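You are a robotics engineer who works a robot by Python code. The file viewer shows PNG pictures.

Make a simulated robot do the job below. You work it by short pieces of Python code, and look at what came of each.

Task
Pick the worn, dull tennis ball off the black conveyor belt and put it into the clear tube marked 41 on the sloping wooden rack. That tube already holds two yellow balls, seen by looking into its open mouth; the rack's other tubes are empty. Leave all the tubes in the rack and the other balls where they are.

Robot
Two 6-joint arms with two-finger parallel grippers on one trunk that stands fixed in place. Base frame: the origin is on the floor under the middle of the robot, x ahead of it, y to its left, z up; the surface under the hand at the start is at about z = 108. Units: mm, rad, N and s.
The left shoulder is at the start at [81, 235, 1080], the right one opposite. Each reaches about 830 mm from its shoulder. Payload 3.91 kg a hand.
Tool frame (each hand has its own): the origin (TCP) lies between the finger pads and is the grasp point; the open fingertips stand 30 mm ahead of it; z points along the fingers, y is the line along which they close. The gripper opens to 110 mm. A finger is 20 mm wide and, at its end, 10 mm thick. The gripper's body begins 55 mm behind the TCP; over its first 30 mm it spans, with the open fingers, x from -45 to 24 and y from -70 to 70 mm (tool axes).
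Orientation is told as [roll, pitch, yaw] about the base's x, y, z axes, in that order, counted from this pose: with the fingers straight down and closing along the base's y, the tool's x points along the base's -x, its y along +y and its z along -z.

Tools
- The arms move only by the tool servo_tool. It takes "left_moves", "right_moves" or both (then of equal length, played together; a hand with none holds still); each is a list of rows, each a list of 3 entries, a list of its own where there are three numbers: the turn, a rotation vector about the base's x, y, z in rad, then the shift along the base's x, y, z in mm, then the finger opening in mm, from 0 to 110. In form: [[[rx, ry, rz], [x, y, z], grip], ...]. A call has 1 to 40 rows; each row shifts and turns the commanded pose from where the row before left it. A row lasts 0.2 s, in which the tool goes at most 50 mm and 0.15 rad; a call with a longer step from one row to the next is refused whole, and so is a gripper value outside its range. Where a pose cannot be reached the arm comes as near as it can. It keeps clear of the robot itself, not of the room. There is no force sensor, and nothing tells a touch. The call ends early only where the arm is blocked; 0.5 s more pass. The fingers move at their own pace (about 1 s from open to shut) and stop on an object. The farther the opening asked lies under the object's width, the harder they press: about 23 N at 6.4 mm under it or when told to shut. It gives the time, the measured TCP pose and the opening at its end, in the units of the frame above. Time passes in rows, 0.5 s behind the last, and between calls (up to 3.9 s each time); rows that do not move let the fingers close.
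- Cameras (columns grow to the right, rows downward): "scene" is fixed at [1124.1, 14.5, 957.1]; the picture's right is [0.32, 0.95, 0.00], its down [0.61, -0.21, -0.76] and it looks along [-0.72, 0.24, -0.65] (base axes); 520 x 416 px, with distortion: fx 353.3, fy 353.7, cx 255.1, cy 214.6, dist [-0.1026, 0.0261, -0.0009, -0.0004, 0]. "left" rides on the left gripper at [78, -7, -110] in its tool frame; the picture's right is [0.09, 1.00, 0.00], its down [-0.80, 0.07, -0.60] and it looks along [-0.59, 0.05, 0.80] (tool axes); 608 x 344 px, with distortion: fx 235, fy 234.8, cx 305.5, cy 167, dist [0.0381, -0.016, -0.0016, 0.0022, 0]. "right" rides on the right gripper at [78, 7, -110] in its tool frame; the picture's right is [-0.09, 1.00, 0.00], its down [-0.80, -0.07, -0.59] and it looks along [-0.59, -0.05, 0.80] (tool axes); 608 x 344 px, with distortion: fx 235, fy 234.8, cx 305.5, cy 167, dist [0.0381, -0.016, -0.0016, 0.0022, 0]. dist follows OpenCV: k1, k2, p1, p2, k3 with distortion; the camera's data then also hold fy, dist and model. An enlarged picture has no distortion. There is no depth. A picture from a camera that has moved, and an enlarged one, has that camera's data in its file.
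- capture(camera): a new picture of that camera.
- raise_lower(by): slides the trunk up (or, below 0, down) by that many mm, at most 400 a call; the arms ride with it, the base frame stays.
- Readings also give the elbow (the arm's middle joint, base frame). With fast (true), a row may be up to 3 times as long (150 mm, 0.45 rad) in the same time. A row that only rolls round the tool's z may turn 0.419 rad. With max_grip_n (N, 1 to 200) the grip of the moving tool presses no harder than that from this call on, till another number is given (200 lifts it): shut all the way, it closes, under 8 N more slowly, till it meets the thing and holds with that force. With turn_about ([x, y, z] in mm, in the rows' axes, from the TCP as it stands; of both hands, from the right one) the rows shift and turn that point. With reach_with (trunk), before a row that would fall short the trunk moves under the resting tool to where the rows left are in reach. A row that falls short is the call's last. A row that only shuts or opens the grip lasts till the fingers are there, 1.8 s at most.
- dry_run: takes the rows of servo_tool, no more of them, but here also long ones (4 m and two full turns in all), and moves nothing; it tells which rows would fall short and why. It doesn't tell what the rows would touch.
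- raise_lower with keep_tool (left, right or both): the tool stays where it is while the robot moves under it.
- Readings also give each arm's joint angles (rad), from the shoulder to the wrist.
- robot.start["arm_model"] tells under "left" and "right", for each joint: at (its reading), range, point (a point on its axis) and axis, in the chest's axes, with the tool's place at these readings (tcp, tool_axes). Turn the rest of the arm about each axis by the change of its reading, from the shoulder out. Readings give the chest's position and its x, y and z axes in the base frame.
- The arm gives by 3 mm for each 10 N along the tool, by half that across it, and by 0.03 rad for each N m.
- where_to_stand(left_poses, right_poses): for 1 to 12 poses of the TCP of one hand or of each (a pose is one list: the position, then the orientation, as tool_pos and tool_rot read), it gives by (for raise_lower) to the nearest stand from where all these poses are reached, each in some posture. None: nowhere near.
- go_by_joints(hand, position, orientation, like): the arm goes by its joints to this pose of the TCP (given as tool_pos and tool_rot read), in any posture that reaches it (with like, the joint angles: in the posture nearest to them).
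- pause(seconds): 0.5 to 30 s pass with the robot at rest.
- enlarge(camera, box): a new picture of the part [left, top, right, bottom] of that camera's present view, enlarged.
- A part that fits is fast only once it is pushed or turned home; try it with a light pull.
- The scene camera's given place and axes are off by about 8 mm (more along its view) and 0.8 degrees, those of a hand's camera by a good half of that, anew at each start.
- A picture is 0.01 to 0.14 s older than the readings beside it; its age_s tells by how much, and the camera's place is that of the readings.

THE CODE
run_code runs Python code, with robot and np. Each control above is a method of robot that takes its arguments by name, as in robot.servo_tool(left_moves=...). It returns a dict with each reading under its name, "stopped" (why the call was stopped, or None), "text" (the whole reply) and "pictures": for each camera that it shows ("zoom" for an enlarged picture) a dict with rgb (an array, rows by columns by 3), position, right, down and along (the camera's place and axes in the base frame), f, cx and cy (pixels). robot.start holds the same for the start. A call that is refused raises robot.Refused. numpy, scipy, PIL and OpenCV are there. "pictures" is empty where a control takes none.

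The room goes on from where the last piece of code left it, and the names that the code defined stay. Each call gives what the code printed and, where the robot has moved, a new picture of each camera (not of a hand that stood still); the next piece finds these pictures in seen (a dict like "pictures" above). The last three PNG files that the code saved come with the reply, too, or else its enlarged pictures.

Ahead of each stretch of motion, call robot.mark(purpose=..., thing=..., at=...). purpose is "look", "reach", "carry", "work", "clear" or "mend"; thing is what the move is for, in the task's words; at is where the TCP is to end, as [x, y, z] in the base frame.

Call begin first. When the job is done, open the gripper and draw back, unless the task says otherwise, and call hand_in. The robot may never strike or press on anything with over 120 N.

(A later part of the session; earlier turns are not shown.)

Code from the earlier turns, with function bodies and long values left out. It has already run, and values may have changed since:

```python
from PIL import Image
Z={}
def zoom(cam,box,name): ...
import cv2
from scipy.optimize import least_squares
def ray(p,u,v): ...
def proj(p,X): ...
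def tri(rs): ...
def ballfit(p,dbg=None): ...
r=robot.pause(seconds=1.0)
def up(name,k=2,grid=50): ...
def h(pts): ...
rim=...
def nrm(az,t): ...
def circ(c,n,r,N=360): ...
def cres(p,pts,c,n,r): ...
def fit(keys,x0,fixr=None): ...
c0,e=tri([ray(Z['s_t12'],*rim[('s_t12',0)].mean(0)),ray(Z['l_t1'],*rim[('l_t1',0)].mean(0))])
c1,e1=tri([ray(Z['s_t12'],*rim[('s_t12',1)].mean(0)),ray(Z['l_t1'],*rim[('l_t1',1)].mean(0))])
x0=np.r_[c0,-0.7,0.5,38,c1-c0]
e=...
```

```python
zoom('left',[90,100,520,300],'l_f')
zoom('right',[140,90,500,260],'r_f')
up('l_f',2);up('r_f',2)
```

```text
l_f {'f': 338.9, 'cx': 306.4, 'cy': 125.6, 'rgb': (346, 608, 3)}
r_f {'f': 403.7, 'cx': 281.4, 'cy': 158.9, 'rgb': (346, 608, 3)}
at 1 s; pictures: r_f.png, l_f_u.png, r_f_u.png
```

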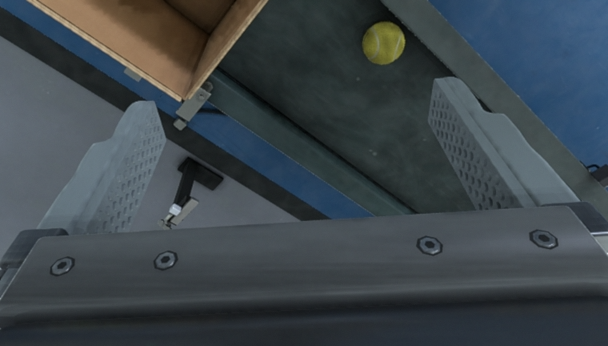

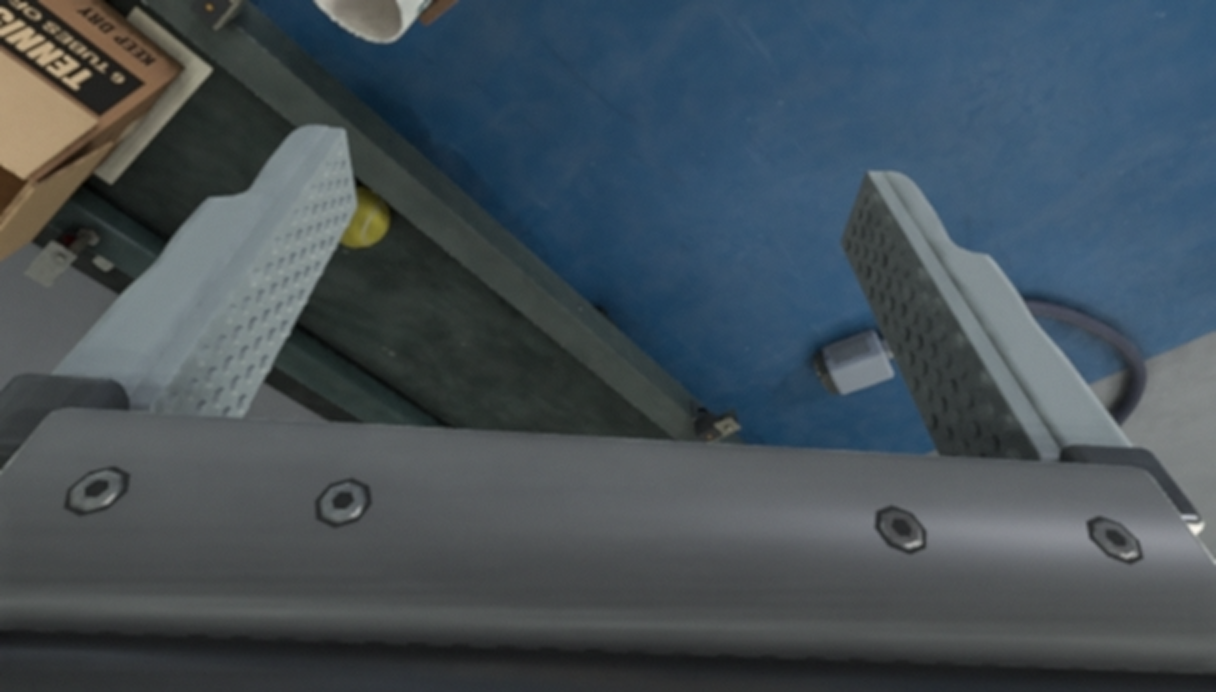

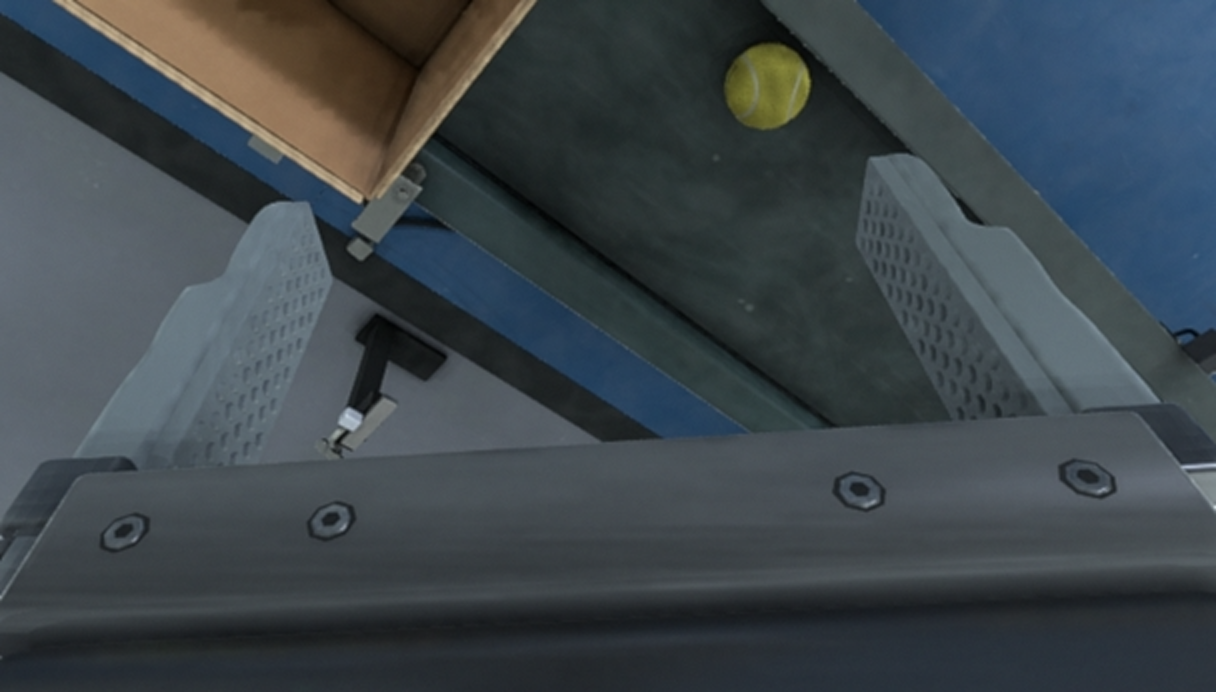

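```python
from scipy.spatial.transform import Rotation as Rot
R0=np.diag([-1.,1,-1])
def toolR(rpy): return Rot.from_euler('xyz',rpy).as_matrix()@R0
def rpy_of(R): return Rot.from_matrix(R@R0.T).as_euler('xyz')
def pose(r,s): return np.array(r[s+'_tool_pos'],float),toolR(r[s+'_tool_rot'])
rd=r
HP={'l':pose(rd,'left'),'r':pose(rd,'right')}
def corr(p,d):
    # d: shift (right,down,along) and rotvec in camera axes
    C=np.stack([p['right'],p['down'],p['along']],1).astype(float)
    u,_,vt=np.linalg.svd(C);C=u@vt
    C2=C@Rot.from_rotvec(d[3:6]).as_matrix()
    q=dict(p);q['position']=np.array(p['position'])+C@d[:3]
    q['right'],q['down'],q['along']=C2.T
    return q
W={
'tape1':{'s_box':(855,460),'l_box':(619,356),'r_box':(940,173)},
'tape2':{'l_box':(526,283),'r_box':(837,76)},
'tape3':{'s_box':(652,770),'l_box':(496,494)},
'led':{'s_box':(890,272),'l_box':(615,282)},
'bolt':{'s_box':(912,238),'l_box':(640,251)},
'box1':{'s_box':(770,254),'l_box':(398,490),'r_box':(888,270)},
'box2':{'s_box':(563,520),'l_box':(292,625),'r_box':(679,534)},
'box3':{'s_box':(135,290),'r_box':(70,122)},
'bolt2':{'s_box':(597,797),'l_box':(433,583),'r_box':(720,527)},
'rackL':{'s_t12':(176,692),'l_t1':(224,131)},
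'rackR':{'s_t12':(553,820),'l_t1':(727,639)},
}
# hand points: (picture, hand, kind, sx, sy, px)
HPT=[('l_f','l','t',1,-1,(345,128)),('l_f','l','t',-1,-1,(357,205)),('l_f','l','t',1,1,(868,172)),('l_f','l','t',-1,1,(842,243)),
('r_f','r','t',1,-1,(308,202)),('r_f','r','t',-1,-1,(332,279)),('r_f','r','t',1,1,(868,158)),('r_f','r','t',-1,1,(856,241)),
('l_f','l','o',1,-1,(97,490)),('l_f','l','i',1,-1,(343,501)),('l_f','l','i',1,1,(901,528)),('l_f','l','o',1,1,(1114,539)),
('r_f','r','o',1,-1,(124,532)),('r_f','r','i',1,-1,(331,520)),('r_f','r','i',1,1,(859,490)),('r_f','r','o',1,1,(1087,478)),
('s_rf','r','o',-1,-1,(219,354)),('s_rf','r','i',-1,-1,(341,338)),('s_rf','r','i',-1,1,(627,299)),('s_rf','r','o',-1,1,(741,285)),
('s_lf','l','o',-1,-1,(374,384)),('s_lf','l','i',-1,-1,(442,378)),('s_lf','l','o',-1,1,(668,356)),
('s_rf','r','t',-1,-1,(263,773)),('s_rf','r','t',-1,1,(822,680)),
('s_lf','l','t',-1,1,(615,662)),('s_lf','l','t',1,1,(585,642)),('s_lf','l','t',-1,-1,(287,706))]
names=list(W)
P0=np.array([tri([ray(Z[k],*h(v)) for k,v in W[n].items()])[0] for n in names])
bf={k:ballfit(Z[k]) for k in('s_ball','r_ball')}
bpx={k:proj(Z[k],v[0]+v[1]*500)[0] for k,v in bf.items()}
def unpack(x):
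    D={'s':x[0:6],'l':x[6:12],'r':x[12:18]}
    return D,x[18:24],x[24:33],x[33:37],x[37:].reshape(-1,3)
def resid(x,verbose=False):
    D,g,T,B,P=unpack(x);out=[]
    C={k:corr(v,D[k[0]]) for k,v in Z.items()}
    for k,s,a in(('s',np.array([6,6,12]),0.012),('l',np.array([4,4,8]),0.008),('r',np.array([4,4,8]),0.008)):
        out+=[D[k][:3]/s,D[k][3:]/a]
    out.append([(g[4]-10)/1.0,(g[5]-30)/0.5])
    for pic,hd,kind,sx,sy,px in HPT:
        t={'t':[sx*g[4],sy*55,g[5]],'o':[sx*g[0],sy*g[1],g[3]],'i':[sx*g[0],sy*g[2],g[3]]}[kind]
        X=HP[hd][0]+HP[hd][1]@np.array(t)
        e=(proj(C[pic],X)[0]-h(px));out.append(e/(1.5 if pic[0]=='s' else 0.7))
        if verbose:print(pic,kind,sx,sy,e)
    for n,X in zip(names,P):
        for pic,px in W[n].items():
            e=proj(C[pic],X)[0]-h(px);out.append(e/(2. if 'box' in n or 'rack' in n else 0.8))
            if verbose:print(n,pic,e)
    for k in rim:
        e=cres(C[k[0]],rim[k],T[:3]+k[1]*T[6:9],nrm(T[3],T[4]),T[5]);out.append(e/3)
        if verbose:print(k,e.std())
    for k in bf:
        e=proj(C[k],B[:3])[0]-bpx[k];out.append(e/1.5)
        ea=(np.arcsin(B[3]/np.linalg.norm(B[:3]-C[k]['position']))-bf[k][2])*Z[k]['f'];out.append([ea/1.0])
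        if verbose:print(k,e,ea)
    return np.concatenate([np.ravel(o) for o in out])
x0=np.r_[np.zeros(18),15,50,27,-65,10,30,450,290,355,-0.78,0.585,38,-45,46,43,760,190,141,33,P0.ravel()]
sol=least_squares(resid,x0,loss='soft_l1',x_scale='jac',max_nfev=60)
resid(sol.x,True)
D,g,T,B,P=unpack(sol.x)
print(D,g,T,nrm(T[3],T[4]),B,sep='\n');print(dict(zip(names,P)))
cov=np.linalg.inv(sol.jac.T@sol.jac);print(np.sqrt(np.diag(cov))[:37])
```

```text
l_f t 1 -1 [0.293 0.445]
l_f t -1 -1 [0.143 0.223]
l_f t 1 1 [-0.303 -0.287]
l_f t -1 1 [ 0.067 -0.565]
r_f t 1 -1 [-0.389 -0.223]
r_f t -1 -1 [-0.496  0.143]
r_f t 1 1 [-0.329  0.073]
r_f t -1 1 [-0.478  0.179]
l_f o 1 -1 [ 0.135 -0.697]
l_f i 1 -1 [-0.142 -0.052]
l_f i 1 1 [-0.307  0.409]
l_f o 1 1 [0.287 0.271]
r_f o 1 -1 [0.117 0.023]
r_f i 1 -1 [0.158 0.135]
r_f i 1 1 [0.249 0.118]
r_f o 1 1 [ 0.034 -0.352]
s_rf o -1 -1 [ 0.327 -0.389]
s_rf i -1 -1 [ 0.229 -0.304]
s_rf i -1 1 [0.336 0.597]
s_rf o -1 1 [0.124 0.216]
s_lf o -1 -1 [0.031 0.115]
s_lf i -1 -1 [-0.263 -0.143]
s_lf o -1 1 [-1.098  0.015]
s_rf t -1 -1 [1.002 0.233]
s_rf t -1 1 [-1.9    0.768]
s_lf t -1 1 [-0.109 -0.402]
s_lf t 1 1 [-0.429 -1.16 ]
s_lf t -1 -1 [ 1.421 -1.397]
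tape1 s_box [-0.207  0.171]
tape1 l_box [-0.077  0.342]
tape1 r_box [ 0.258 -0.312]
tape2 l_box [-0.112 -0.25 ]
tape2 r_box [0.122 0.167]
tape3 s_box [-0.007 -0.003]
tape3 l_box [0.01  0.004]
led s_box [0.147 0.054]
led l_box [-0.127 -0.048]
bolt s_box [0.596 0.178]
bolt l_box [-0.458 -0.157]
box1 s_box [0.263 0.193]
box1 l_box [0.061 0.904]
box1 r_box [-0.322 -0.645]
box2 s_box [-0.791  0.19 ]
box2 l_box [-0.341  0.521]
box2 r_box [ 1.36  -0.646]
box3 s_box [-0.362 -0.192]
box3 r_box [ 0.272 -0.075]
bolt2 s_box [-0.089 -0.086]
bolt2 l_box [ 0.255 -0.04 ]
bolt2 r_box [-0.103  0.12 ]
rackL s_t12 [-0.953 -0.276]
rackL l_t1 [0.457 0.184]
rackR s_t12 [0.25  0.037]
rackR l_t1 [-0.15  -0.075]
('s_t12', 0) 0.44254523617234126
('s_t12', 1) 0.6297565302516963
('s_t34', 2) 0.45812631739952064
('s_t34', 3) 0.6079918982267827
('l_t1', 0) 1.0962592620352591
('l_t1', 1) 1.4653556463338162
s_ball [-0.612  0.243] -0.2404543152289287
r_ball [0.801 0.045] 0.27963252148236695
{'s': array([6.358, 5.506, 3.791, 0.002, 0.016, 0.   ]), 'l': array([-1.623, -4.49 , 11.756,  0.006,  0.008, -0.003]), 'r': array([-2.088, -0.892, -4.115,  0.004, -0.001, -0.002])}
[ 21.508  45.627  25.046 -62.51    9.311  29.929]
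[450.23  297.336 359.81   -0.784   0.6    36.427 -43.188  43.378  40.621]
[ 0.4   -0.399  0.825]
[760.471 199.59  140.998  32.599]
{'tape1': array([616.938,  65.796, 108.56 ]), 'tape2': array([561.305,   9.203, 109.849]), 'tape3': array([762.408, -80.113, 108.433]), 'led': array([531.237, 115.478, 176.773]), 'bolt': array([508.206, 137.204, 176.203]), 'box1': array([618.332,  38.275, 331.778]), 'box2': array([736.952, -79.865, 329.743]), 'box3': array([ 534.943, -280.044,  332.572]), 'bolt2': array([802.901, -96.539, 193.839]), 'rackL': array([420.945, 257.326, 295.336]), 'rackR': array([489.696, 325.674, 294.375])}
[1.696 1.31  1.732 0.002 0.002 0.002 0.187 0.679 0.528 0.004 0.002 0.002
 0.205 0.741 0.547 0.004 0.002 0.002 0.58  0.288 0.169 0.613 0.131 0.505
 1.099 0.465 1.234 0.021 0.008 0.177 0.4   0.245 0.332 1.686 1.014 3.295
 0.364]
at 1 s; pictures: none, as the robot has not moved
```

```python
C={k:corr(v,D[k[0]]) for k,v in Z.items()}
ball=B[:3].copy();mouth=T[:3].copy();nn=nrm(T[3],T[4]);uu=T[6:9]/np.linalg.norm(T[6:9])
def hit(p,px,X0,n):
    o,d=ray(p,*px);return o+d*((X0-o)@n)/(d@n)
side=np.array([1,1,0])/2**.5
rR=P[names.index('rackR')]
def h3(p):return (np.array(p,float)+.5)/3-.5
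for q in[(985,103),(1018,163),(633,1198),(655,1100),(625,1040)]:
    print(q,hit(C['s_rack'],h3(q),rR,side))
# conveyor rail near the ball
for q in[(0,22),(200,108),(519,257),(320,0),(519,92),(519,200)]:
    print(q,[hit(C['s_ball'],q,np.array([0,0,z]),np.array([0,0,1.])) for z in(108,125,140)])
for q in[(243,0),(530,285),(415,0),(607,205)]:
    print('r',q,[hit(C['r_ball'],q,np.array([0,0,z]),np.array([0,0,1.])) for z in(108,125,140)])
def Rt(tilt,az,spin=0):
    # fingers lean by tilt toward azimuth az
    return Rot.from_rotvec(tilt*np.array([np.sin(az),-np.cos(az),0])).as_matrix()@Rot.from_euler('z',spin).as_matrix()@R0
for t in(0,15,25,35,45,55):
    R=Rt(np.radians(t),0);p=ball-R[:,2]*18
    w=robot.where_to_stand(left_poses=[list(p)+list(rpy_of(R))]);print(t,R[:,2],w['text'])
```

```text
(985, 103) [ 33.532 781.838 720.225]
(1018, 163) [-117.315  932.685  639.487]
(633, 1198) [453.827 361.543  98.336]
(655, 1100) [433.016 382.354 174.444]
(625, 1040) [486.629 328.741 296.515]
(0, 22) [array([636.55 , 131.282, 108.   ]), array([646.441, 129.043, 125.   ]), array([655.169, 127.067, 140.   ])]
(200, 108) [array([700.987, 198.733, 108.   ]), array([709.579, 195.133, 125.   ]), array([717.159, 191.956, 140.   ])]
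(519, 257) [array([800.033, 295.854, 108.   ]), array([806.626, 290.294, 125.   ]), array([812.443, 285.388, 140.   ])]
(320, 0) [array([671.282, 264.927, 108.   ]), array([680.473, 259.991, 125.   ]), array([688.583, 255.636, 140.   ])]
(519, 92) [array([737.547, 327.207, 108.   ]), array([745.401, 321.014, 125.   ]), array([752.33, 315.55, 140.  ])]
(519, 200) [array([779.296, 306.259, 108.   ]), array([786.307, 300.489, 125.   ]), array([792.494, 295.397, 140.   ])]
r (243, 0) [array([691.922, 186.917, 108.   ]), array([687.426, 183.644, 125.   ]), array([683.459, 180.756, 140.   ])]
r (530, 285) [array([840.682, 335.606, 108.   ]), array([832.373, 328.523, 125.   ]), array([825.043, 322.273, 140.   ])]
r (415, 0) [array([698.514, 262.681, 108.   ]), array([693.849, 257.467, 125.   ]), array([689.732, 252.866, 140.   ])]
r (607, 205) [array([801.812, 365.656, 108.   ]), array([794.5  , 357.803, 125.   ]), array([788.048, 350.873, 140.   ])]
0 [ 0.  0. -1.] by: None
15 [ 0.259  0.    -0.966] by: None
25 [ 0.423  0.    -0.906] by: None
35 [ 0.574  0.    -0.819] by: None
45 [ 0.707  0.    -0.707] by: -500.0
55 [ 0.819  0.    -0.574] by: -500.0
at 1 s; pictures: scene
```

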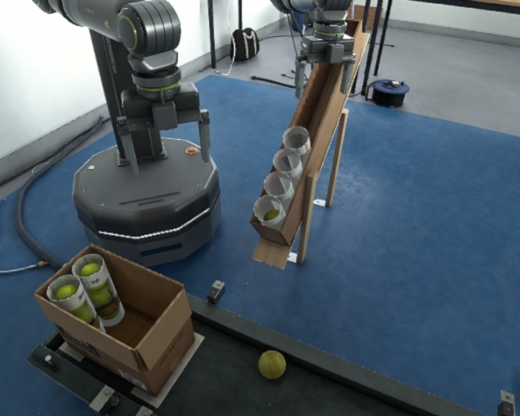

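```python
AM=robot.start['arm_model']
CH=np.array(rd['chest position']);CA=np.array(rd['chest axes']).T
print(CA)
def fk(s,q,dz=0):
    m=AM[s];Rm=np.eye(3);t=np.zeros(3);pts=[];axs=[]
    for i in range(7):
        p=np.array(m['point'][i]);a=np.array(m['axis'][i])
        pts.append(Rm@p+t);axs.append(Rm@a)
        if i==2:continue
        a=a/np.linalg.norm(a)
        Ri=Rot.from_rotvec(a*(q[i]-m['at'][i])).as_matrix()
        t=Rm@(p-Ri@p)+t;Rm=Rm@Ri
    tcp=Rm@np.array(m['tcp'])+t;Rtl=Rm@np.array(m['tool_axes']).T
    o=CH+[0,0,dz]
    return CA@tcp+o,CA@Rtl,np.array(pts)@CA.T+o,np.array(axs)@CA.T
def ik(s,p,R,dz,q0):
    rg=np.array(AM[s]['range']);idx=[0,1,3,4,5,6]
    def f(x):
        q=np.zeros(7);q[idx]=x;a,b,_,_=fk(s,q,dz)
        return np.r_[a-p,200*Rot.from_matrix(b@R.T).as_rotvec()]
    x0=np.clip(np.array(q0)[idx],rg[idx,0]+1e-3,rg[idx,1]-1e-3)
    so=least_squares(f,x0,bounds=(rg[idx,0],rg[idx,1]),max_nfev=60)
    q=np.zeros(7);q[idx]=so.x;return q,np.linalg.norm(so.fun)
qL=np.array(rd['left_joint angles']);qR=np.array(rd['right_joint angles'])
print(fk('left',qL)[:3],HP['l'],fk('right',qR)[:3],sep='\n')
# rack as a box: u along slope, side, nn
ss=np.cross(uu,nn);ss/=np.linalg.norm(ss);uu2=np.cross(nn,ss)
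print(uu,uu2,ss)
def boxd(X,lo,hi):
    L=np.stack([(X-mouth)@uu2,(X-mouth)@ss,(X-mouth)@nn],-1)
    return np.linalg.norm(np.maximum(np.maximum(lo-L,L-hi),0),axis=-1)
def rackd(X):
    return np.minimum(boxd(X,np.array([-38,-38,-220]),np.array([258,38,0])),boxd(X,np.array([-50,-50,-220]),np.array([800,70,-45])))
print([( (P[names.index(k)]-mouth)@np.array([uu2,ss,nn]).T) for k in('rackL','rackR')], (np.array([33.5,781.8,720.2])-mouth)@np.array([uu2,ss,nn]).T)
def seg(a,b,n=15):return a+np.linspace(0,1,n)[:,None]*(b-a)
def clear(q,dz):
    t,R,p,_=fk('left',q,dz)
    return dict(up=rackd(seg(p[1],p[3])).min().round(),fore=rackd(seg(p[3],p[5])).min().round(),hand=rackd(seg(p[5],t-R[:,2]*60)).min().round()),p[3].round(),p[5].round()
def Rg(tilt,az,caz):
    z=np.array([np.sin(tilt)*np.cos(az),np.sin(tilt)*np.sin(az),-np.cos(tilt)])
    y=np.array([np.cos(caz),np.sin(caz),0]);y-=z*(y@z);y/=np.linalg.norm(y)
    return np.stack([np.cross(y,z),y,z],1)
rad=np.radians
for dz in(-480,-520,-570):
  for t in(30,38,46):
    for az in(-30,-10,10):
        R=Rg(rad(t),rad(az),rad(45));p=ball-R[:,2]*18
        q,e=ik('left',p,R,dz,[1.1,0,0,0.5,0,-1,0])
        if e<3:print(dz,t,az,q.round(2),round(e,1),clear(q,dz))
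```

```text
[[ 1.     0.     0.004]
 [ 0.     1.     0.002]
 [-0.004 -0.002  1.   ]]
(array([401.466, 442.753, 663.644]), array([[-1.   ,  0.002,  0.003],
       [ 0.002,  1.   , -0.001],
       [-0.003, -0.001, -1.   ]]), array([[  79.488,  164.993, 1079.722],
       [  80.206,  234.993, 1079.652],
       [  84.198,  304.434, 1001.099],
       [ 113.317,  466.562,  818.588],
       [ 208.222,  467.804,  819.859],
       [ 400.888,  442.85 ,  853.65 ],
       [ 401.079,  442.82 ,  798.648]]))
(array([404.7, 444.6, 665.2]), array([[-1.   , -0.001, -0.001],
       [-0.001,  1.   , -0.002],
       [ 0.001, -0.002, -1.   ]]))
(array([593.963,  53.551, 656.771]), array([[-1.   ,  0.001,  0.001],
       [ 0.001,  1.   , -0.   ],
       [-0.001, -0.   , -1.   ]]), array([[  79.485, -165.009, 1079.714],
       [  93.54 , -233.283, 1086.563],
       [ 163.876, -189.052, 1022.474],
       [ 339.84 ,  -81.701,  888.51 ],
       [ 419.478,  -37.476,  861.695],
       [ 593.747,   53.574,  846.778],
       [ 593.762,   53.565,  791.776]]))
[-0.588  0.59   0.553] [-0.582  0.585  0.565] [ 0.708  0.706 -0.002]
[array([-42.757, -48.884, -48.964]), array([-43.357,  48.062, -49.523])] [729.511  46.595 -62.388]
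-480 30 -30 [ 1.06  0.17  0.    0.12  0.61 -0.75 -0.99] 2.1 ({'up': np.float64(86.0), 'fore': np.float64(78.0), 'hand': np.float64(177.0)}, array([408., 243., 452.]), array([668., 251., 322.]))
-480 30 -10 [ 0.91  0.11  0.    0.45  0.24 -0.83 -0.68] 0.0 ({'up': np.float64(65.0), 'fore': np.float64(47.0), 'hand': np.float64(181.0)}, array([380., 235., 405.]), array([658., 218., 321.]))
-480 30 10 [ 0.94  0.06  0.    0.41 -0.06 -0.83 -0.49] 0.0 ({'up': np.float64(84.0), 'fore': np.float64(66.0), 'hand': np.float64(200.0)}, array([383., 214., 410.]), array([658., 182., 321.]))
-480 38 -30 [ 0.88  0.18  0.    0.44  0.67 -0.77 -0.97] 0.0 ({'up': np.float64(45.0), 'fore': np.float64(23.0), 'hand': np.float64(157.0)}, array([374., 260., 399.]), array([650., 264., 305.]))
-480 38 -10 [ 0.79  0.11  0.    0.65  0.23 -0.76 -0.64] 0.0 ({'up': np.float64(69.0), 'fore': np.float64(17.0), 'hand': np.float64(161.0)}, array([352., 242., 369.]), array([634., 222., 305.]))
-480 38 10 [ 0.81  0.03  0.    0.62 -0.17 -0.78 -0.4 ] 0.0 ({'up': np.float64(88.0), 'fore': np.float64(48.0), 'hand': np.float64(187.0)}, array([354., 215., 373.]), array([634., 177., 305.]))
-480 46 -30 [ 0.79  0.19  0.    0.54  0.82 -0.69 -1.06] 0.0 ({'up': np.float64(49.0), 'fore': np.float64(0.0), 'hand': np.float64(135.0)}, array([354., 269., 375.]), array([631., 274., 285.]))
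-480 46 -10 [ 0.7   0.1   0.    0.74  0.25 -0.63 -0.62] 0.0 ({'up': np.float64(72.0), 'fore': np.float64(18.0), 'hand': np.float64(147.0)}, array([330., 245., 348.]), array([613., 226., 285.]))
-480 46 10 [ 0.73  0.01  0.    0.71 -0.3  -0.67 -0.26] 0.0 ({'up': np.float64(95.0), 'fore': np.float64(52.0), 'hand': np.float64(179.0)}, array([333., 214., 351.]), array([613., 174., 285.]))
-520 30 -30 [ 0.93  0.18  0.    0.55  0.49 -1.01 -0.81] 0.0 ({'up': np.float64(37.0), 'fore': np.float64(14.0), 'hand': np.float64(179.0)}, array([384., 257., 372.]), array([670., 252., 321.]))
-520 30 -10 [ 0.87  0.12  0.    0.69  0.21 -1.01 -0.64] 0.0 ({'up': np.float64(54.0), 'fore': np.float64(16.0), 'hand': np.float64(181.0)}, array([370., 242., 351.]), array([658., 218., 321.]))
-520 30 10 [ 0.89  0.06  0.    0.67 -0.05 -1.03 -0.52] 0.0 ({'up': np.float64(72.0), 'fore': np.float64(40.0), 'hand': np.float64(200.0)}, array([372., 220., 354.]), array([658., 182., 321.]))
-520 38 -30 [ 0.82  0.19  0.    0.69  0.58 -0.94 -0.83] 0.0 ({'up': np.float64(34.0), 'fore': np.float64(0.0), 'hand': np.float64(157.0)}, array([361., 269., 343.]), array([650., 264., 305.]))
-520 38 -10 [ 0.76  0.11  0.    0.83  0.21 -0.92 -0.6 ] 0.0 ({'up': np.float64(60.0), 'fore': np.float64(20.0), 'hand': np.float64(161.0)}, array([345., 247., 323.]), array([634., 222., 305.]))
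-520 38 10 [ 0.78  0.04  0.    0.81 -0.15 -0.95 -0.44] 0.0 ({'up': np.float64(79.0), 'fore': np.float64(48.0), 'hand': np.float64(187.0)}, array([347., 219., 325.]), array([634., 177., 305.]))
-520 46 -30 [ 0.74  0.2   0.    0.77  0.7  -0.83 -0.89] 0.0 ({'up': np.float64(41.0), 'fore': np.float64(0.0), 'hand': np.float64(135.0)}, array([343., 277., 324.]), array([631., 274., 285.]))
-520 46 -10 [ 0.68  0.11  0.    0.92  0.22 -0.78 -0.57] 0.0 ({'up': np.float64(73.0), 'fore': np.float64(10.0), 'hand': np.float64(147.0)}, array([324., 249., 302.]), array([613., 226., 285.]))
-520 46 10 [ 0.7   0.02  0.    0.89 -0.25 -0.82 -0.33] 0.0 ({'up': np.float64(95.0), 'fore': np.float64(50.0), 'hand': np.float64(179.0)}, array([326., 216., 305.]), array([613., 174., 285.]))
-570 30 -30 [ 0.9   0.2   0.    0.76  0.46 -1.19 -0.73] 0.0 ({'up': np.float64(22.0), 'fore': np.float64(2.0), 'hand': np.float64(179.0)}, array([380., 265., 317.]), array([670., 252., 321.]))
-570 30 -10 [ 0.86  0.14  0.    0.87  0.21 -1.19 -0.61] 0.0 ({'up': np.float64(43.0), 'fore': np.float64(16.0), 'hand': np.float64(181.0)}, array([370., 247., 301.]), array([658., 218., 321.]))
-570 30 10 [ 0.88  0.07  0.    0.85 -0.04 -1.21 -0.54] 0.0 ({'up': np.float64(58.0), 'fore': np.float64(37.0), 'hand': np.float64(200.0)}, array([371., 224., 303.]), array([658., 182., 321.]))
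-570 38 -30 [ 0.81  0.21  0.    0.88  0.54 -1.09 -0.74] 0.0 ({'up': np.float64(30.0), 'fore': np.float64(0.0), 'hand': np.float64(157.0)}, array([359., 276., 292.]), array([650., 264., 305.]))
-570 38 -10 [ 0.77  0.13  0.    1.    0.21 -1.08 -0.57] 0.0 ({'up': np.float64(56.0), 'fore': np.float64(13.0), 'hand': np.float64(161.0)}, array([347., 251., 275.]), array([634., 222., 305.]))
-570 38 10 [ 0.79  0.05  0.    0.98 -0.12 -1.11 -0.47] 0.0 ({'up': np.float64(75.0), 'fore': np.float64(43.0), 'hand': np.float64(187.0)}, array([349., 222., 276.]), array([634., 177., 305.]))
-570 46 -30 [ 0.74  0.22  0.    0.95  0.64 -0.98 -0.77] 0.0 ({'up': np.float64(37.0), 'fore': np.float64(0.0), 'hand': np.float64(135.0)}, array([341., 284., 273.]), array([631., 274., 285.]))
-570 46 -10 [ 0.68  0.12  0.    1.08  0.21 -0.95 -0.53] 0.0 ({'up': np.float64(69.0), 'fore': np.float64(19.0), 'hand': np.float64(147.0)}, array([326., 254., 254.]), array([613., 226., 285.]))
-570 46 10 [ 0.71  0.02  0.    1.06 -0.21 -0.99 -0.38] 0.0 ({'up': np.float64(92.0), 'fore': np.float64(55.0), 'hand': np.float64(179.0)}, array([327., 218., 256.]), array([613., 174., 285.]))
at 1 s; pictures: none, as the robot has not moved
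```

```python
zoom('scene',[20,0,220,130],'s_arm');zoom('scene',[260,0,380,70],'s_larm')
for nm,s,q in(('s_arm','right',qR),('s_larm','left',qL)):
    c=corr(Z[nm],D['s']);im=cv2.resize(Z[nm]['rgb'],None,fx=2,fy=2,interpolation=cv2.INTER_CUBIC)
    t,R,p,ax=fk(s,q);p=p+(HP[s[0]][0]-t)
    for X in list(p[3:])+[(p[4]+p[5])/2,HP[s[0]][0]+HP[s[0]][1]@np.array([78,-7 if s=='left' else 7,-110])]:
        u=proj(c,X)[0]*2;dep=(X-c['position'])@c['along']
        cv2.circle(im,tuple(int(v) for v in u),3,(255,0,0),-1);cv2.circle(im,tuple(int(v) for v in u),int(2*c['f']*45/dep),(255,0,0),1)
    Image.fromarray(im).save(nm+'_u.png')
```

```text
s_arm {'f': 843.7, 'cx': 604.3, 'cy': 556.7, 'rgb': (417, 520, 3)}
s_larm {'f': 1456.0, 'cx': -20.8, 'cy': 960.8, 'rgb': (417, 520, 3)}
at 1 s; pictures: s_larm.png, s_arm_u.png, s_larm_u.png
```

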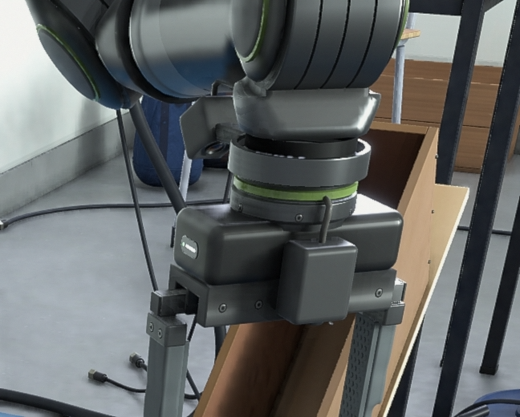

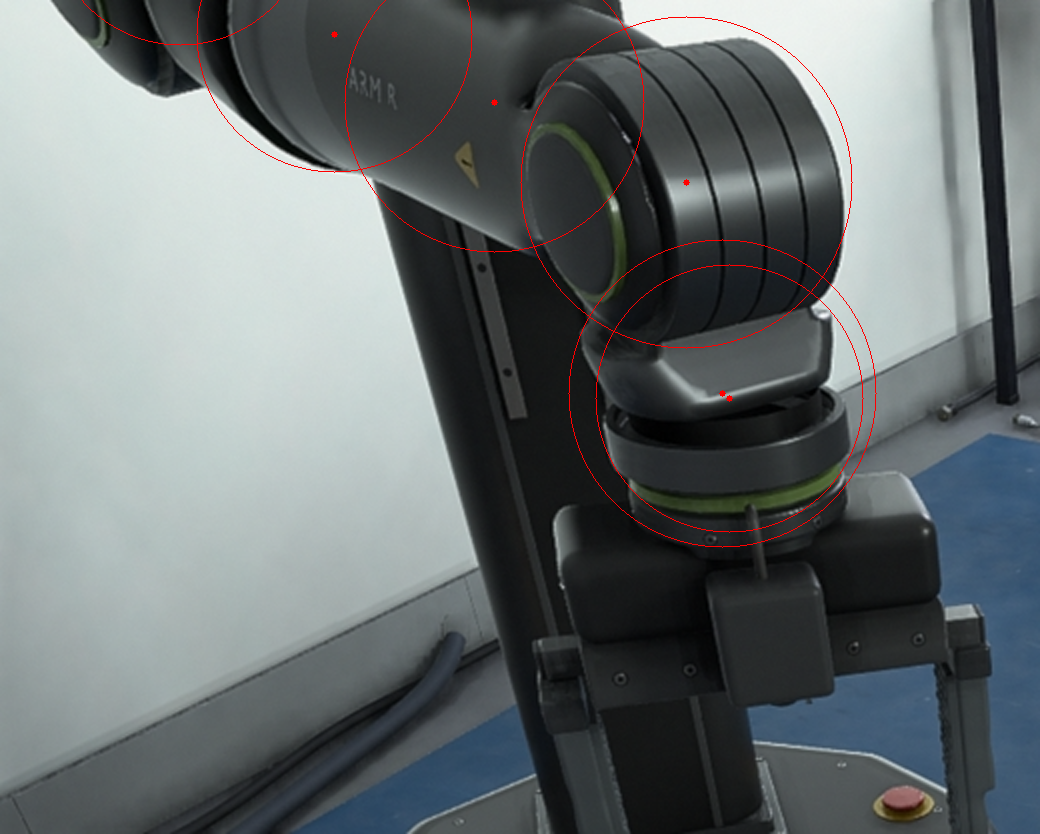

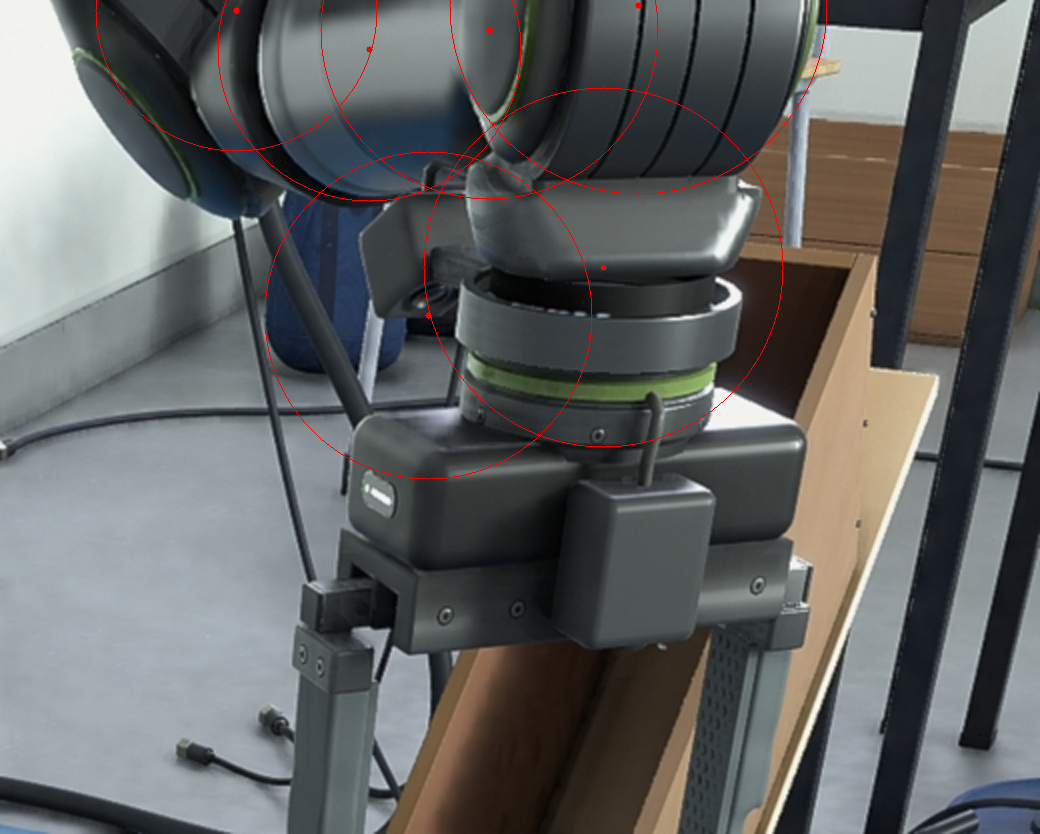

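```python
RB=np.array([uu2,ss,nn])
def rackd(X):
    L=(X-mouth)@RB.T
    d=boxd(X,np.array([-44,-50,-220]),np.array([760,50,-48]))
    for i in range(4):
        rr=np.hypot(L[...,0]-73.5*i,L[...,1])-37.5
        d=np.minimum(d,np.hypot(np.maximum(rr,0),np.maximum(np.maximum(L[...,2],-220-L[...,2]),0)))
    d=np.minimum(d,boxd(X,np.array([-130,-50,-240]),np.array([850,75,-200])))
    return d
ea=np.array([1,1,0])/2**.5;eb=np.array([1,-1,0])/2**.5
def cb(X,lo,hi):
    L=np.stack([X@ea,X@eb,X[...,2]],-1);lo=np.array(lo);hi=np.array(hi)
    o=np.maximum(lo-L,L-hi)
    return np.linalg.norm(np.maximum(o,0),axis=-1)+np.minimum(o.max(-1),0)
for k in('box1','box2','box3','led','bolt'):X=P[names.index(k)];print(k,X@ea,X@eb,X[2])
print(ball@ea,ball@eb)
def cartond(X):return cb(X,[165,398,100],[478,590,335])
def raild(X):return np.minimum(np.minimum(cb(X,[100,308,0],[1400,356,148]),cb(X,[100,300,0],[1400,680,108.5])),cb(X,[440,250,0],[475,310,182]))
def bpts(lo,hi,n=(3,3,4)):
    return np.array([[a,b,c] for a in np.linspace(lo[0],hi[0],n[0]) for b in np.linspace(lo[1],hi[1],n[1]) for c in np.linspace(lo[2],hi[2],n[2])])
def handpts(gap):
    g=gap/2
    F=np.vstack([bpts([-10,g,0],[10,g+10,30]),bpts([-10,g,-55],[10,g+15,0])])
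    F=np.vstack([F,F*[1,-1,1]])
    Bd=np.vstack([bpts([-24,-70,-110],[24,70,-55],(3,7,4)),bpts([-45,-18,-100],[-24,18,-55]),bpts([60,-32,-145],[110,20,-95])])
    return F,Bd
def full(q,dz,p,R,gap):
    t,_,J,_=fk('left',q,dz);J=J+(p-t)*0
    F,Bd=handpts(gap);F=F@R.T+p;Bd=Bd@R.T+p
    S=np.vstack([seg(J[1],J[3]),J[3:4],seg(J[4],J[5]),seg(J[5],p-R[:,2]*110,5)])
    rr=np.r_[[55]*15,65,[46]*15,[46]*5]
    return dict(arm_rack=(rackd(S)-rr).min(),arm_box=(cartond(S)-rr).min(),body_rack=rackd(Bd).min(),body_box=cartond(Bd).min(),body_rail=raild(Bd).min(),f_rail=raild(F).min(),f_rack=rackd(F).min())
def Rs(t,az,sp):
    return Rt(rad(t),rad(az),rad(sp))
res=[]
for dz in(-440,-460,-480,-500):
  for t in(25,30,35,40,45):
    for az in(10,20,30,40):
      q0=[0.9,0.05,0,0.5,0,-0.9,-0.4]
      for sp in(-20,-30,-40,-50):
        R=Rs(t,az,sp);p=ball-R[:,2]*18
        q,e=ik('left',p,R,dz,q0)
        if e>1:break
        q0=q
        c=full(q,dz,p,R,86)
        res.append((min(c['arm_rack'],c['arm_box'],c['body_box'],c['body_rail'],3*c['f_rail']),dz,t,az,sp,q.round(2),{k:round(float(v)) for k,v in c.items()}))
res.sort(key=lambda a:-a[0])
for a in res[:25]:print(a)
```

```text
box1 464.29169119665323 410.16201935566687 331.7777338144378
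box2 464.6308506543218 577.5772823532806 329.74284383938635
box3 180.2407403435904 576.2828339644643 332.5721235893524
led 457.2963617678433 293.9856533938824 176.77292532071488
bolt 456.3736939363223 262.33839204066066 176.20306384362712
678.8660195340008 396.60264010721744
(np.float64(15.650606093480391), -500, 25, 10, -20, array([ 1.01,  0.07,  0.  ,  0.37,  0.  , -0.94, -0.17]), {'arm_rack': 16, 'arm_box': 87, 'body_rack': 144, 'body_box': 90, 'body_rail': 47, 'f_rail': 7, 'f_rack': 270})
(np.float64(13.575675424557772), -480, 30, 10, -20, array([ 0.94,  0.06,  0.  ,  0.41, -0.06, -0.83, -0.13]), {'arm_rack': 20, 'arm_box': 83, 'body_rack': 143, 'body_box': 85, 'body_rail': 40, 'f_rail': 5, 'f_rack': 264})
(np.float64(11.96060817363744), -500, 25, 10, -30, array([ 1.01,  0.07,  0.  ,  0.37,  0.  , -0.94, -0.34]), {'arm_rack': 16, 'arm_box': 87, 'body_rack': 143, 'body_box': 93, 'body_rail': 39, 'f_rail': 4, 'f_rack': 276})
(np.float64(11.96060817363744), -500, 25, 20, -20, array([ 1.11,  0.05,  0.  ,  0.17, -0.09, -0.87, -0.1 ]), {'arm_rack': 43, 'arm_box': 74, 'body_rack': 150, 'body_box': 85, 'body_rail': 47, 'f_rail': 4, 'f_rack': 271})
(np.float64(9.406356878368456), -500, 30, 10, -20, array([ 0.9 ,  0.06,  0.  ,  0.56, -0.06, -0.95, -0.14]), {'arm_rack': 9, 'arm_box': 83, 'body_rack': 143, 'body_box': 85, 'body_rail': 40, 'f_rail': 5, 'f_rack': 264})
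(np.float64(7.50221778648762), -460, 35, 10, -20, array([ 0.9 ,  0.04,  0.  ,  0.39, -0.15, -0.69, -0.06]), {'arm_rack': 20, 'arm_box': 78, 'body_rack': 144, 'body_box': 81, 'body_rail': 32, 'f_rail': 3, 'f_rack': 260})
(np.float64(7.50221778648762), -480, 35, 10, -20, array([ 0.85,  0.04,  0.  ,  0.56, -0.13, -0.81, -0.1 ]), {'arm_rack': 12, 'arm_box': 79, 'body_rack': 144, 'body_box': 81, 'body_rail': 32, 'f_rail': 3, 'f_rack': 260})
(np.float64(7.50221778648762), -500, 35, 10, -20, array([ 0.83,  0.04,  0.  ,  0.68, -0.12, -0.9 , -0.12]), {'arm_rack': 12, 'arm_box': 79, 'body_rack': 144, 'body_box': 81, 'body_rail': 32, 'f_rail': 3, 'f_rack': 260})
(np.float64(5.240922232255883), -500, 25, 10, -40, array([ 1.01,  0.07,  0.  ,  0.37,  0.  , -0.94, -0.52]), {'arm_rack': 16, 'arm_box': 87, 'body_rack': 144, 'body_box': 92, 'body_rail': 31, 'f_rail': 2, 'f_rack': 280})
(np.float64(5.240922232255883), -500, 25, 20, -30, array([ 1.11,  0.05,  0.  ,  0.17, -0.09, -0.87, -0.27]), {'arm_rack': 43, 'arm_box': 74, 'body_rack': 148, 'body_box': 88, 'body_rail': 39, 'f_rail': 2, 'f_rack': 278})
(np.float64(3.7237748644597843), -480, 30, 10, -30, array([ 0.94,  0.06,  0.  ,  0.41, -0.06, -0.83, -0.3 ]), {'arm_rack': 20, 'arm_box': 83, 'body_rack': 139, 'body_box': 87, 'body_rail': 31, 'f_rail': 1, 'f_rack': 272})
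(np.float64(3.7237748644597843), -480, 30, 20, -20, array([ 1.03,  0.03,  0.  ,  0.24, -0.19, -0.79, -0.02]), {'arm_rack': 42, 'arm_box': 66, 'body_rack': 149, 'body_box': 79, 'body_rail': 41, 'f_rail': 1, 'f_rack': 266})
(np.float64(3.7237748644597843), -500, 30, 10, -30, array([ 0.9 ,  0.06,  0.  ,  0.56, -0.06, -0.95, -0.32]), {'arm_rack': 9, 'arm_box': 83, 'body_rack': 139, 'body_box': 87, 'body_rail': 31, 'f_rail': 1, 'f_rack': 272})
(np.float64(3.7237748644597843), -500, 30, 20, -20, array([ 0.95,  0.03,  0.  ,  0.47, -0.18, -0.95, -0.07]), {'arm_rack': 18, 'arm_box': 67, 'body_rack': 149, 'body_box': 79, 'body_rail': 41, 'f_rail': 1, 'f_rack': 266})
(np.float64(2.113644118408459), -440, 40, 10, -20, array([ 0.92,  0.03,  0.  ,  0.25, -0.29, -0.49,  0.08]), {'arm_rack': 28, 'arm_box': 74, 'body_rack': 149, 'body_box': 78, 'body_rail': 22, 'f_rail': 1, 'f_rack': 255})
(np.float64(2.113644118408459), -460, 40, 10, -20, array([ 0.83,  0.03,  0.  ,  0.51, -0.23, -0.66, -0.02]), {'arm_rack': 15, 'arm_box': 74, 'body_rack': 149, 'body_box': 78, 'body_rail': 22, 'f_rail': 1, 'f_rack': 255})
(np.float64(2.113644118408459), -480, 40, 10, -20, array([ 0.79,  0.03,  0.  ,  0.65, -0.2 , -0.76, -0.06]), {'arm_rack': 15, 'arm_box': 74, 'body_rack': 149, 'body_box': 78, 'body_rail': 22, 'f_rail': 1, 'f_rack': 255})
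(np.float64(2.113644118408459), -500, 40, 10, -20, array([ 0.77,  0.03,  0.  ,  0.75, -0.19, -0.84, -0.09]), {'arm_rack': 9, 'arm_box': 74, 'body_rack': 149, 'body_box': 78, 'body_rail': 22, 'f_rail': 1, 'f_rack': 255})
(np.float64(0.33291078559821585), -500, 25, 10, -50, array([ 1.01,  0.07,  0.  ,  0.37,  0.  , -0.94, -0.69]), {'arm_rack': 16, 'arm_box': 87, 'body_rack': 141, 'body_box': 89, 'body_rail': 28, 'f_rail': 0, 'f_rack': 272})
(np.float64(0.3329107855981732), -500, 25, 20, -40, array([ 1.11,  0.05,  0.  ,  0.17, -0.09, -0.87, -0.45]), {'arm_rack': 43, 'arm_box': 74, 'body_rack': 150, 'body_box': 88, 'body_rail': 31, 'f_rail': 0, 'f_rack': 284})
(np.float64(-2.5490352803559517), -440, 45, 10, -20, array([ 0.83,  0.02,  0.  ,  0.38, -0.4 , -0.47,  0.15]), {'arm_rack': 20, 'arm_box': 72, 'body_rack': 154, 'body_box': 74, 'body_rail': 11, 'f_rail': -1, 'f_rack': 252})
(np.float64(-2.5490352803559517), -460, 45, 10, -20, array([ 0.77,  0.01,  0.  ,  0.57, -0.32, -0.59,  0.05]), {'arm_rack': 18, 'arm_box': 72, 'body_rack': 154, 'body_box': 74, 'body_rail': 11, 'f_rail': -1, 'f_rack': 252})
(np.float64(-2.5490352803559517), -480, 45, 10, -20, array([ 0.74,  0.01,  0.  ,  0.7 , -0.28, -0.69, -0.01]), {'arm_rack': 12, 'arm_box': 72, 'body_rack': 154, 'body_box': 74, 'body_rail': 11, 'f_rail': -1, 'f_rack': 252})
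(np.float64(-2.5490352803559517), -500, 45, 10, -20, array([ 0.72,  0.02,  0.  ,  0.8 , -0.26, -0.77, -0.05]), {'arm_rack': 7, 'arm_box': 72, 'body_rack': 154, 'body_box': 74, 'body_rail': 11, 'f_rail': -1, 'f_rack': 252})
(np.float64(-2.6142987221026033), -500, 25, 20, -50, array([ 1.11,  0.05,  0.  ,  0.17, -0.09, -0.87, -0.62]), {'arm_rack': 43, 'arm_box': 74, 'body_rack': 146, 'body_box': 85, 'body_rail': 28, 'f_rail': -1, 'f_rack': 275})
at 1 s; pictures: none, as the robot has not moved
```

```python
def raild(X):return np.minimum(np.minimum(cb(X,[100,308,0],[1400,356,146]),cb(X,[100,300,0],[1400,680,108.5])),cb(X,[440,250,0],[475,310,182]))
res=[]
for t in(16,20,24,28,32,36):
  for az in(10,20,30,40,50):
    best=max(((raild(handpts(80)[0]@Rs(t,az,sp).T+ball-Rs(t,az,sp)[:,2]*20).min(),sp) for sp in range(-70,20,3)))
    sp=best[1];R=Rs(t,az,sp);p=ball-R[:,2]*20
    row=[]
    for dz in(-460,-480,-500,-520,-540,-560):
        q,e=ik('left',p,R,dz,[0.9,0.05,0,0.5,0,-0.9,-0.4])
        if e>1:row.append('   --    ');continue
        c=full(q,dz,p,R,80);row.append('%4.0f(%.2f)'%(c['arm_rack'],q[3]))
    print(t,az,sp,round(best[0],1),*row,'box',round(c['arm_box']))
```

```text
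16 10 -25 12.7    --        --        --        --        --       -0(0.34) box 96
16 20 -22 11.6    --        --        --        --        --       20(0.21) box 88
16 30 -22 10.3    --        --        --        --        --        --     box 88
16 40 -19 9.7    --        --        --        --        --        --     box 88
16 50 -67 9.4    --        --        --        --        --        --     box 88
20 10 -22 11.1    --        --        --       20(0.27)   -4(0.45)  -12(0.56) box 93
20 20 -19 9.6    --        --        --        --        9(0.37)   -5(0.50) box 82
20 30 -16 8.0    --        --        --        --       42(0.12)    8(0.38) box 72
20 40 -16 7.0    --        --        --        --        --        --     box 72
20 50 -70 6.6    --        --        --        --        --        --     box 72
24 10 -22 9.1    --        --       18(0.35)    1(0.51)   -5(0.61)   -8(0.69) box 89
24 20 -16 7.8    --        --       50(0.12)   12(0.42)    1(0.55)   -0(0.64) box 76
24 30 -13 6.1    --        --        --       48(0.13)   12(0.42)    4(0.54) box 64
24 40 -13 4.7    --        --        --        --        --       18(0.35) box 54
24 50 -10 3.7    --        --        --        --        --        --     box 54
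28 10 -19 8.2    --       25(0.36)    8(0.53)    4(0.64)   -1(0.72)   -8(0.79) box 85
28 20 -16 6.1    --       55(0.12)   19(0.43)   10(0.56)    9(0.66)   -0(0.74) box 70
28 30 -13 4.2    --        --       55(0.12)   21(0.42)   12(0.55)   11(0.64) box 57
28 40 -10 2.7    --        --        --        --       28(0.33)   16(0.48) box 45
28 50 -4 1.9    --        --        --        --        --        --     box 45
32 10 -16 6.7   29(0.31)   14(0.51)   10(0.63)    8(0.73)    1(0.81)   -1(0.87) box 81
32 20 -13 5.1    --       30(0.39)   19(0.55)   17(0.66)   10(0.74)    4(0.81) box 64
32 30 -10 2.9    --        --       32(0.38)   21(0.53)   20(0.64)   11(0.72) box 48
32 40 -4 1.2    --        --        --       44(0.23)   26(0.45)   23(0.56) box 36
32 50 2 0.8    --        --        --        --        --       43(0.21) box 25
36 10 -16 6.2   17(0.45)   12(0.60)   14(0.71)    9(0.80)    7(0.87)    7(0.94) box 77
36 20 -10 4.6   41(0.28)   29(0.50)   25(0.63)   20(0.73)   15(0.81)   13(0.88) box 58
36 30 -7 2.0    --       50(0.24)   31(0.48)   28(0.60)   22(0.70)   16(0.78) box 41
36 40 -1 0.7    --        --        --       37(0.37)   30(0.52)   26(0.62) box 27
36 50 8 0.2    --        --        --        --        --       38(0.32) box 16
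at 1 s; pictures: none, as the robot has not moved
```

```python
RG=Rs(35,18,-12);pg=ball-RG[:,2]*20
ap=np.array([0,0,1.])-RG[2,1]*RG[:,1];ap/=np.linalg.norm(ap)
print(RG,pg,ap,rpy_of(RG))
fm=lambda c:{k:round(float(v)) for k,v in c.items()}
for dz in(-455,-470,-490):
  for hh in(0,20,40,60,90):
    p=pg+ap*hh;q,e=ik('left',p,RG,dz,[0.9,0.05,0,0.5,0,-0.9,-0.4]);print(dz,hh,q.round(2),round(e,1),fm(full(q,dz,p,RG,80)))
print(robot.where_to_stand(left_poses=[list(pg)+list(rpy_of(RG))])['text'])
RP=np.stack([np.cross(ss,-nn),ss,-nn],1);pp=mouth+nn*34
print(RP,pp,rpy_of(RP))
for dz in(-300,-250,-200,-150,-100):
    q,e=ik('left',pp,RP,dz,[0.7,0.1,0,1,0,-1.6,-0.4]);print(dz,q.round(2),round(e,1),fm(full(q,dz,pp,RP,66)))
print(robot.where_to_stand(left_poses=[list(pp)+list(rpy_of(RP))])['text'])
for pr in([400,-300,880],[400,-350,900],[450,-250,880],[420,-400,800]):
    q,e=ik('right',np.array(pr,float),R0,0,qR);t,_,J,_=fk('right',q,-470);print(pr,q.round(2),round(e,1),J[3],J[5],cartond(np.vstack([seg(J[3],J[5]),seg(J[5],t-[0,0,30])])).min())
```

```text
[[-0.829  0.122  0.546]
 [ 0.256  0.95   0.177]
 [-0.497  0.287 -0.819]] [749.561 196.045 157.381] [-0.036 -0.284  0.958] [ 0.337 -0.52  -0.3  ]
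-455 0 [ 1.03  0.02  0.    0.12 -0.32 -0.6   0.24] 0.2 {'arm_rack': 51, 'arm_box': 62, 'body_rack': 156, 'body_box': 73, 'body_rail': 26, 'f_rail': 5, 'f_rack': 255}
-455 20 [ 0.9   0.01  0.    0.46 -0.28 -0.81  0.14] 0.0 {'arm_rack': 37, 'arm_box': 57, 'body_rack': 152, 'body_box': 68, 'body_rail': 45, 'f_rail': 18, 'f_rack': 251}
-455 40 [ 0.87 -0.    0.    0.6  -0.27 -0.91  0.11] 0.0 {'arm_rack': 38, 'arm_box': 53, 'body_rack': 147, 'body_box': 63, 'body_rail': 64, 'f_rail': 37, 'f_rack': 248}
-455 60 [ 0.85 -0.01  0.    0.69 -0.26 -0.99  0.09] 0.0 {'arm_rack': 42, 'arm_box': 53, 'body_rack': 141, 'body_box': 58, 'body_rail': 78, 'f_rail': 56, 'f_rack': 247}
-455 90 [ 0.84 -0.02  0.    0.81 -0.26 -1.1   0.07] 0.0 {'arm_rack': 45, 'arm_box': 56, 'body_rack': 137, 'body_box': 51, 'body_rail': 94, 'f_rail': 84, 'f_rack': 248}
-470 0 [ 0.91  0.02  0.    0.42 -0.27 -0.78  0.15] 0.0 {'arm_rack': 29, 'arm_box': 63, 'body_rack': 156, 'body_box': 73, 'body_rail': 26, 'f_rail': 5, 'f_rack': 255}
-470 20 [ 0.87  0.01  0.    0.57 -0.26 -0.89  0.11] 0.0 {'arm_rack': 30, 'arm_box': 57, 'body_rack': 152, 'body_box': 68, 'body_rail': 45, 'f_rail': 18, 'f_rack': 251}
-470 40 [ 0.85  0.    0.    0.68 -0.25 -0.97  0.09] 0.0 {'arm_rack': 33, 'arm_box': 53, 'body_rack': 147, 'body_box': 63, 'body_rail': 64, 'f_rail': 37, 'f_rack': 248}
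-470 60 [ 0.84 -0.01  0.    0.76 -0.25 -1.05  0.07] 0.0 {'arm_rack': 36, 'arm_box': 53, 'body_rack': 141, 'body_box': 58, 'body_rail': 78, 'f_rail': 56, 'f_rack': 247}
-470 90 [ 0.84 -0.02  0.    0.86 -0.25 -1.15  0.05] 0.0 {'arm_rack': 39, 'arm_box': 56, 'body_rack': 137, 'body_box': 51, 'body_rail': 94, 'f_rail': 84, 'f_rack': 248}
-490 0 [ 0.87  0.02  0.    0.58 -0.25 -0.89  0.1 ] 0.0 {'arm_rack': 23, 'arm_box': 63, 'body_rack': 156, 'body_box': 73, 'body_rail': 26, 'f_rail': 5, 'f_rack': 255}
-490 20 [ 0.85  0.01  0.    0.68 -0.24 -0.97  0.08] 0.0 {'arm_rack': 26, 'arm_box': 57, 'body_rack': 152, 'body_box': 68, 'body_rail': 45, 'f_rail': 18, 'f_rack': 251}
-490 40 [ 0.84  0.    0.    0.76 -0.24 -1.05  0.06] 0.0 {'arm_rack': 29, 'arm_box': 53, 'body_rack': 147, 'body_box': 63, 'body_rail': 64, 'f_rail': 37, 'f_rack': 248}
-490 60 [ 0.84 -0.    0.    0.83 -0.24 -1.12  0.05] 0.0 {'arm_rack': 32, 'arm_box': 52, 'body_rack': 141, 'body_box': 58, 'body_rail': 78, 'f_rail': 56, 'f_rack': 247}
-490 90 [ 0.85 -0.02  0.    0.92 -0.24 -1.21  0.03] 0.0 {'arm_rack': 34, 'arm_box': 56, 'body_rack': 137, 'body_box': 51, 'body_rail': 94, 'f_rail': 84, 'f_rack': 248}
by: None
[[-0.582  0.708 -0.4  ]
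 [ 0.585  0.706  0.399]
 [ 0.565 -0.002 -0.825]] [463.824 283.778 387.87 ] [-0.002  0.6   -0.788]
-300 [ 0.35 -0.05  0.    1.49 -0.63 -2.01 -0.99] 63.4 {'arm_rack': 94, 'arm_box': 202, 'body_rack': 89, 'body_box': 211, 'body_rail': 235, 'f_rail': 220, 'f_rack': 4}
-250 [ 0.41  0.01  0.    1.28 -0.45 -2.01 -0.85] 33.7 {'arm_rack': 98, 'arm_box': 209, 'body_rack': 89, 'body_box': 211, 'body_rail': 235, 'f_rail': 220, 'f_rack': 4}
-200 [ 0.44  0.03  0.    1.12 -0.36 -2.   -0.78] 0.0 {'arm_rack': 98, 'arm_box': 212, 'body_rack': 89, 'body_box': 211, 'body_rail': 235, 'f_rail': 220, 'f_rack': 4}
-150 [ 0.48  0.03  0.    0.89 -0.33 -1.82 -0.7 ] 0.0 {'arm_rack': 98, 'arm_box': 212, 'body_rack': 89, 'body_box': 211, 'body_rail': 235, 'f_rail': 220, 'f_rack': 4}
-100 [ 0.58  0.03  0.    0.52 -0.3  -1.57 -0.61] 0.0 {'arm_rack': 98, 'arm_box': 212, 'body_rack': 89, 'body_box': 211, 'body_rail': 235, 'f_rail': 220, 'f_rack': 4}
by: -200.0
[400, -300, 880] [ 0.33  0.94  0.    2.3   1.35 -2.01  0.84] 47.9 [ 191.805 -512.738  425.502] [ 365.214 -352.536  595.133] 125.58860490826207
[400, -350, 900] [ 0.35  1.08  0.    2.22  1.42 -2.01  0.79] 27.7 [ 186.072 -538.503  467.487] [ 375.899 -377.587  617.76 ] 157.26277876658148
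[450, -250, 880] [ 0.41  0.73  0.    2.19  1.2  -2.01  0.76] 79.2 [ 228.282 -460.528  383.582] [ 401.747 -336.995  581.47 ] 66.45680958451707
[420, -400, 800] [ 0.22  0.87  0.    2.    1.02 -2.01  0.43] 8.2 [ 166.123 -500.247  396.462] [ 412.888 -407.316  518.861] 154.06671546932375
at 1 s; pictures: scene
```

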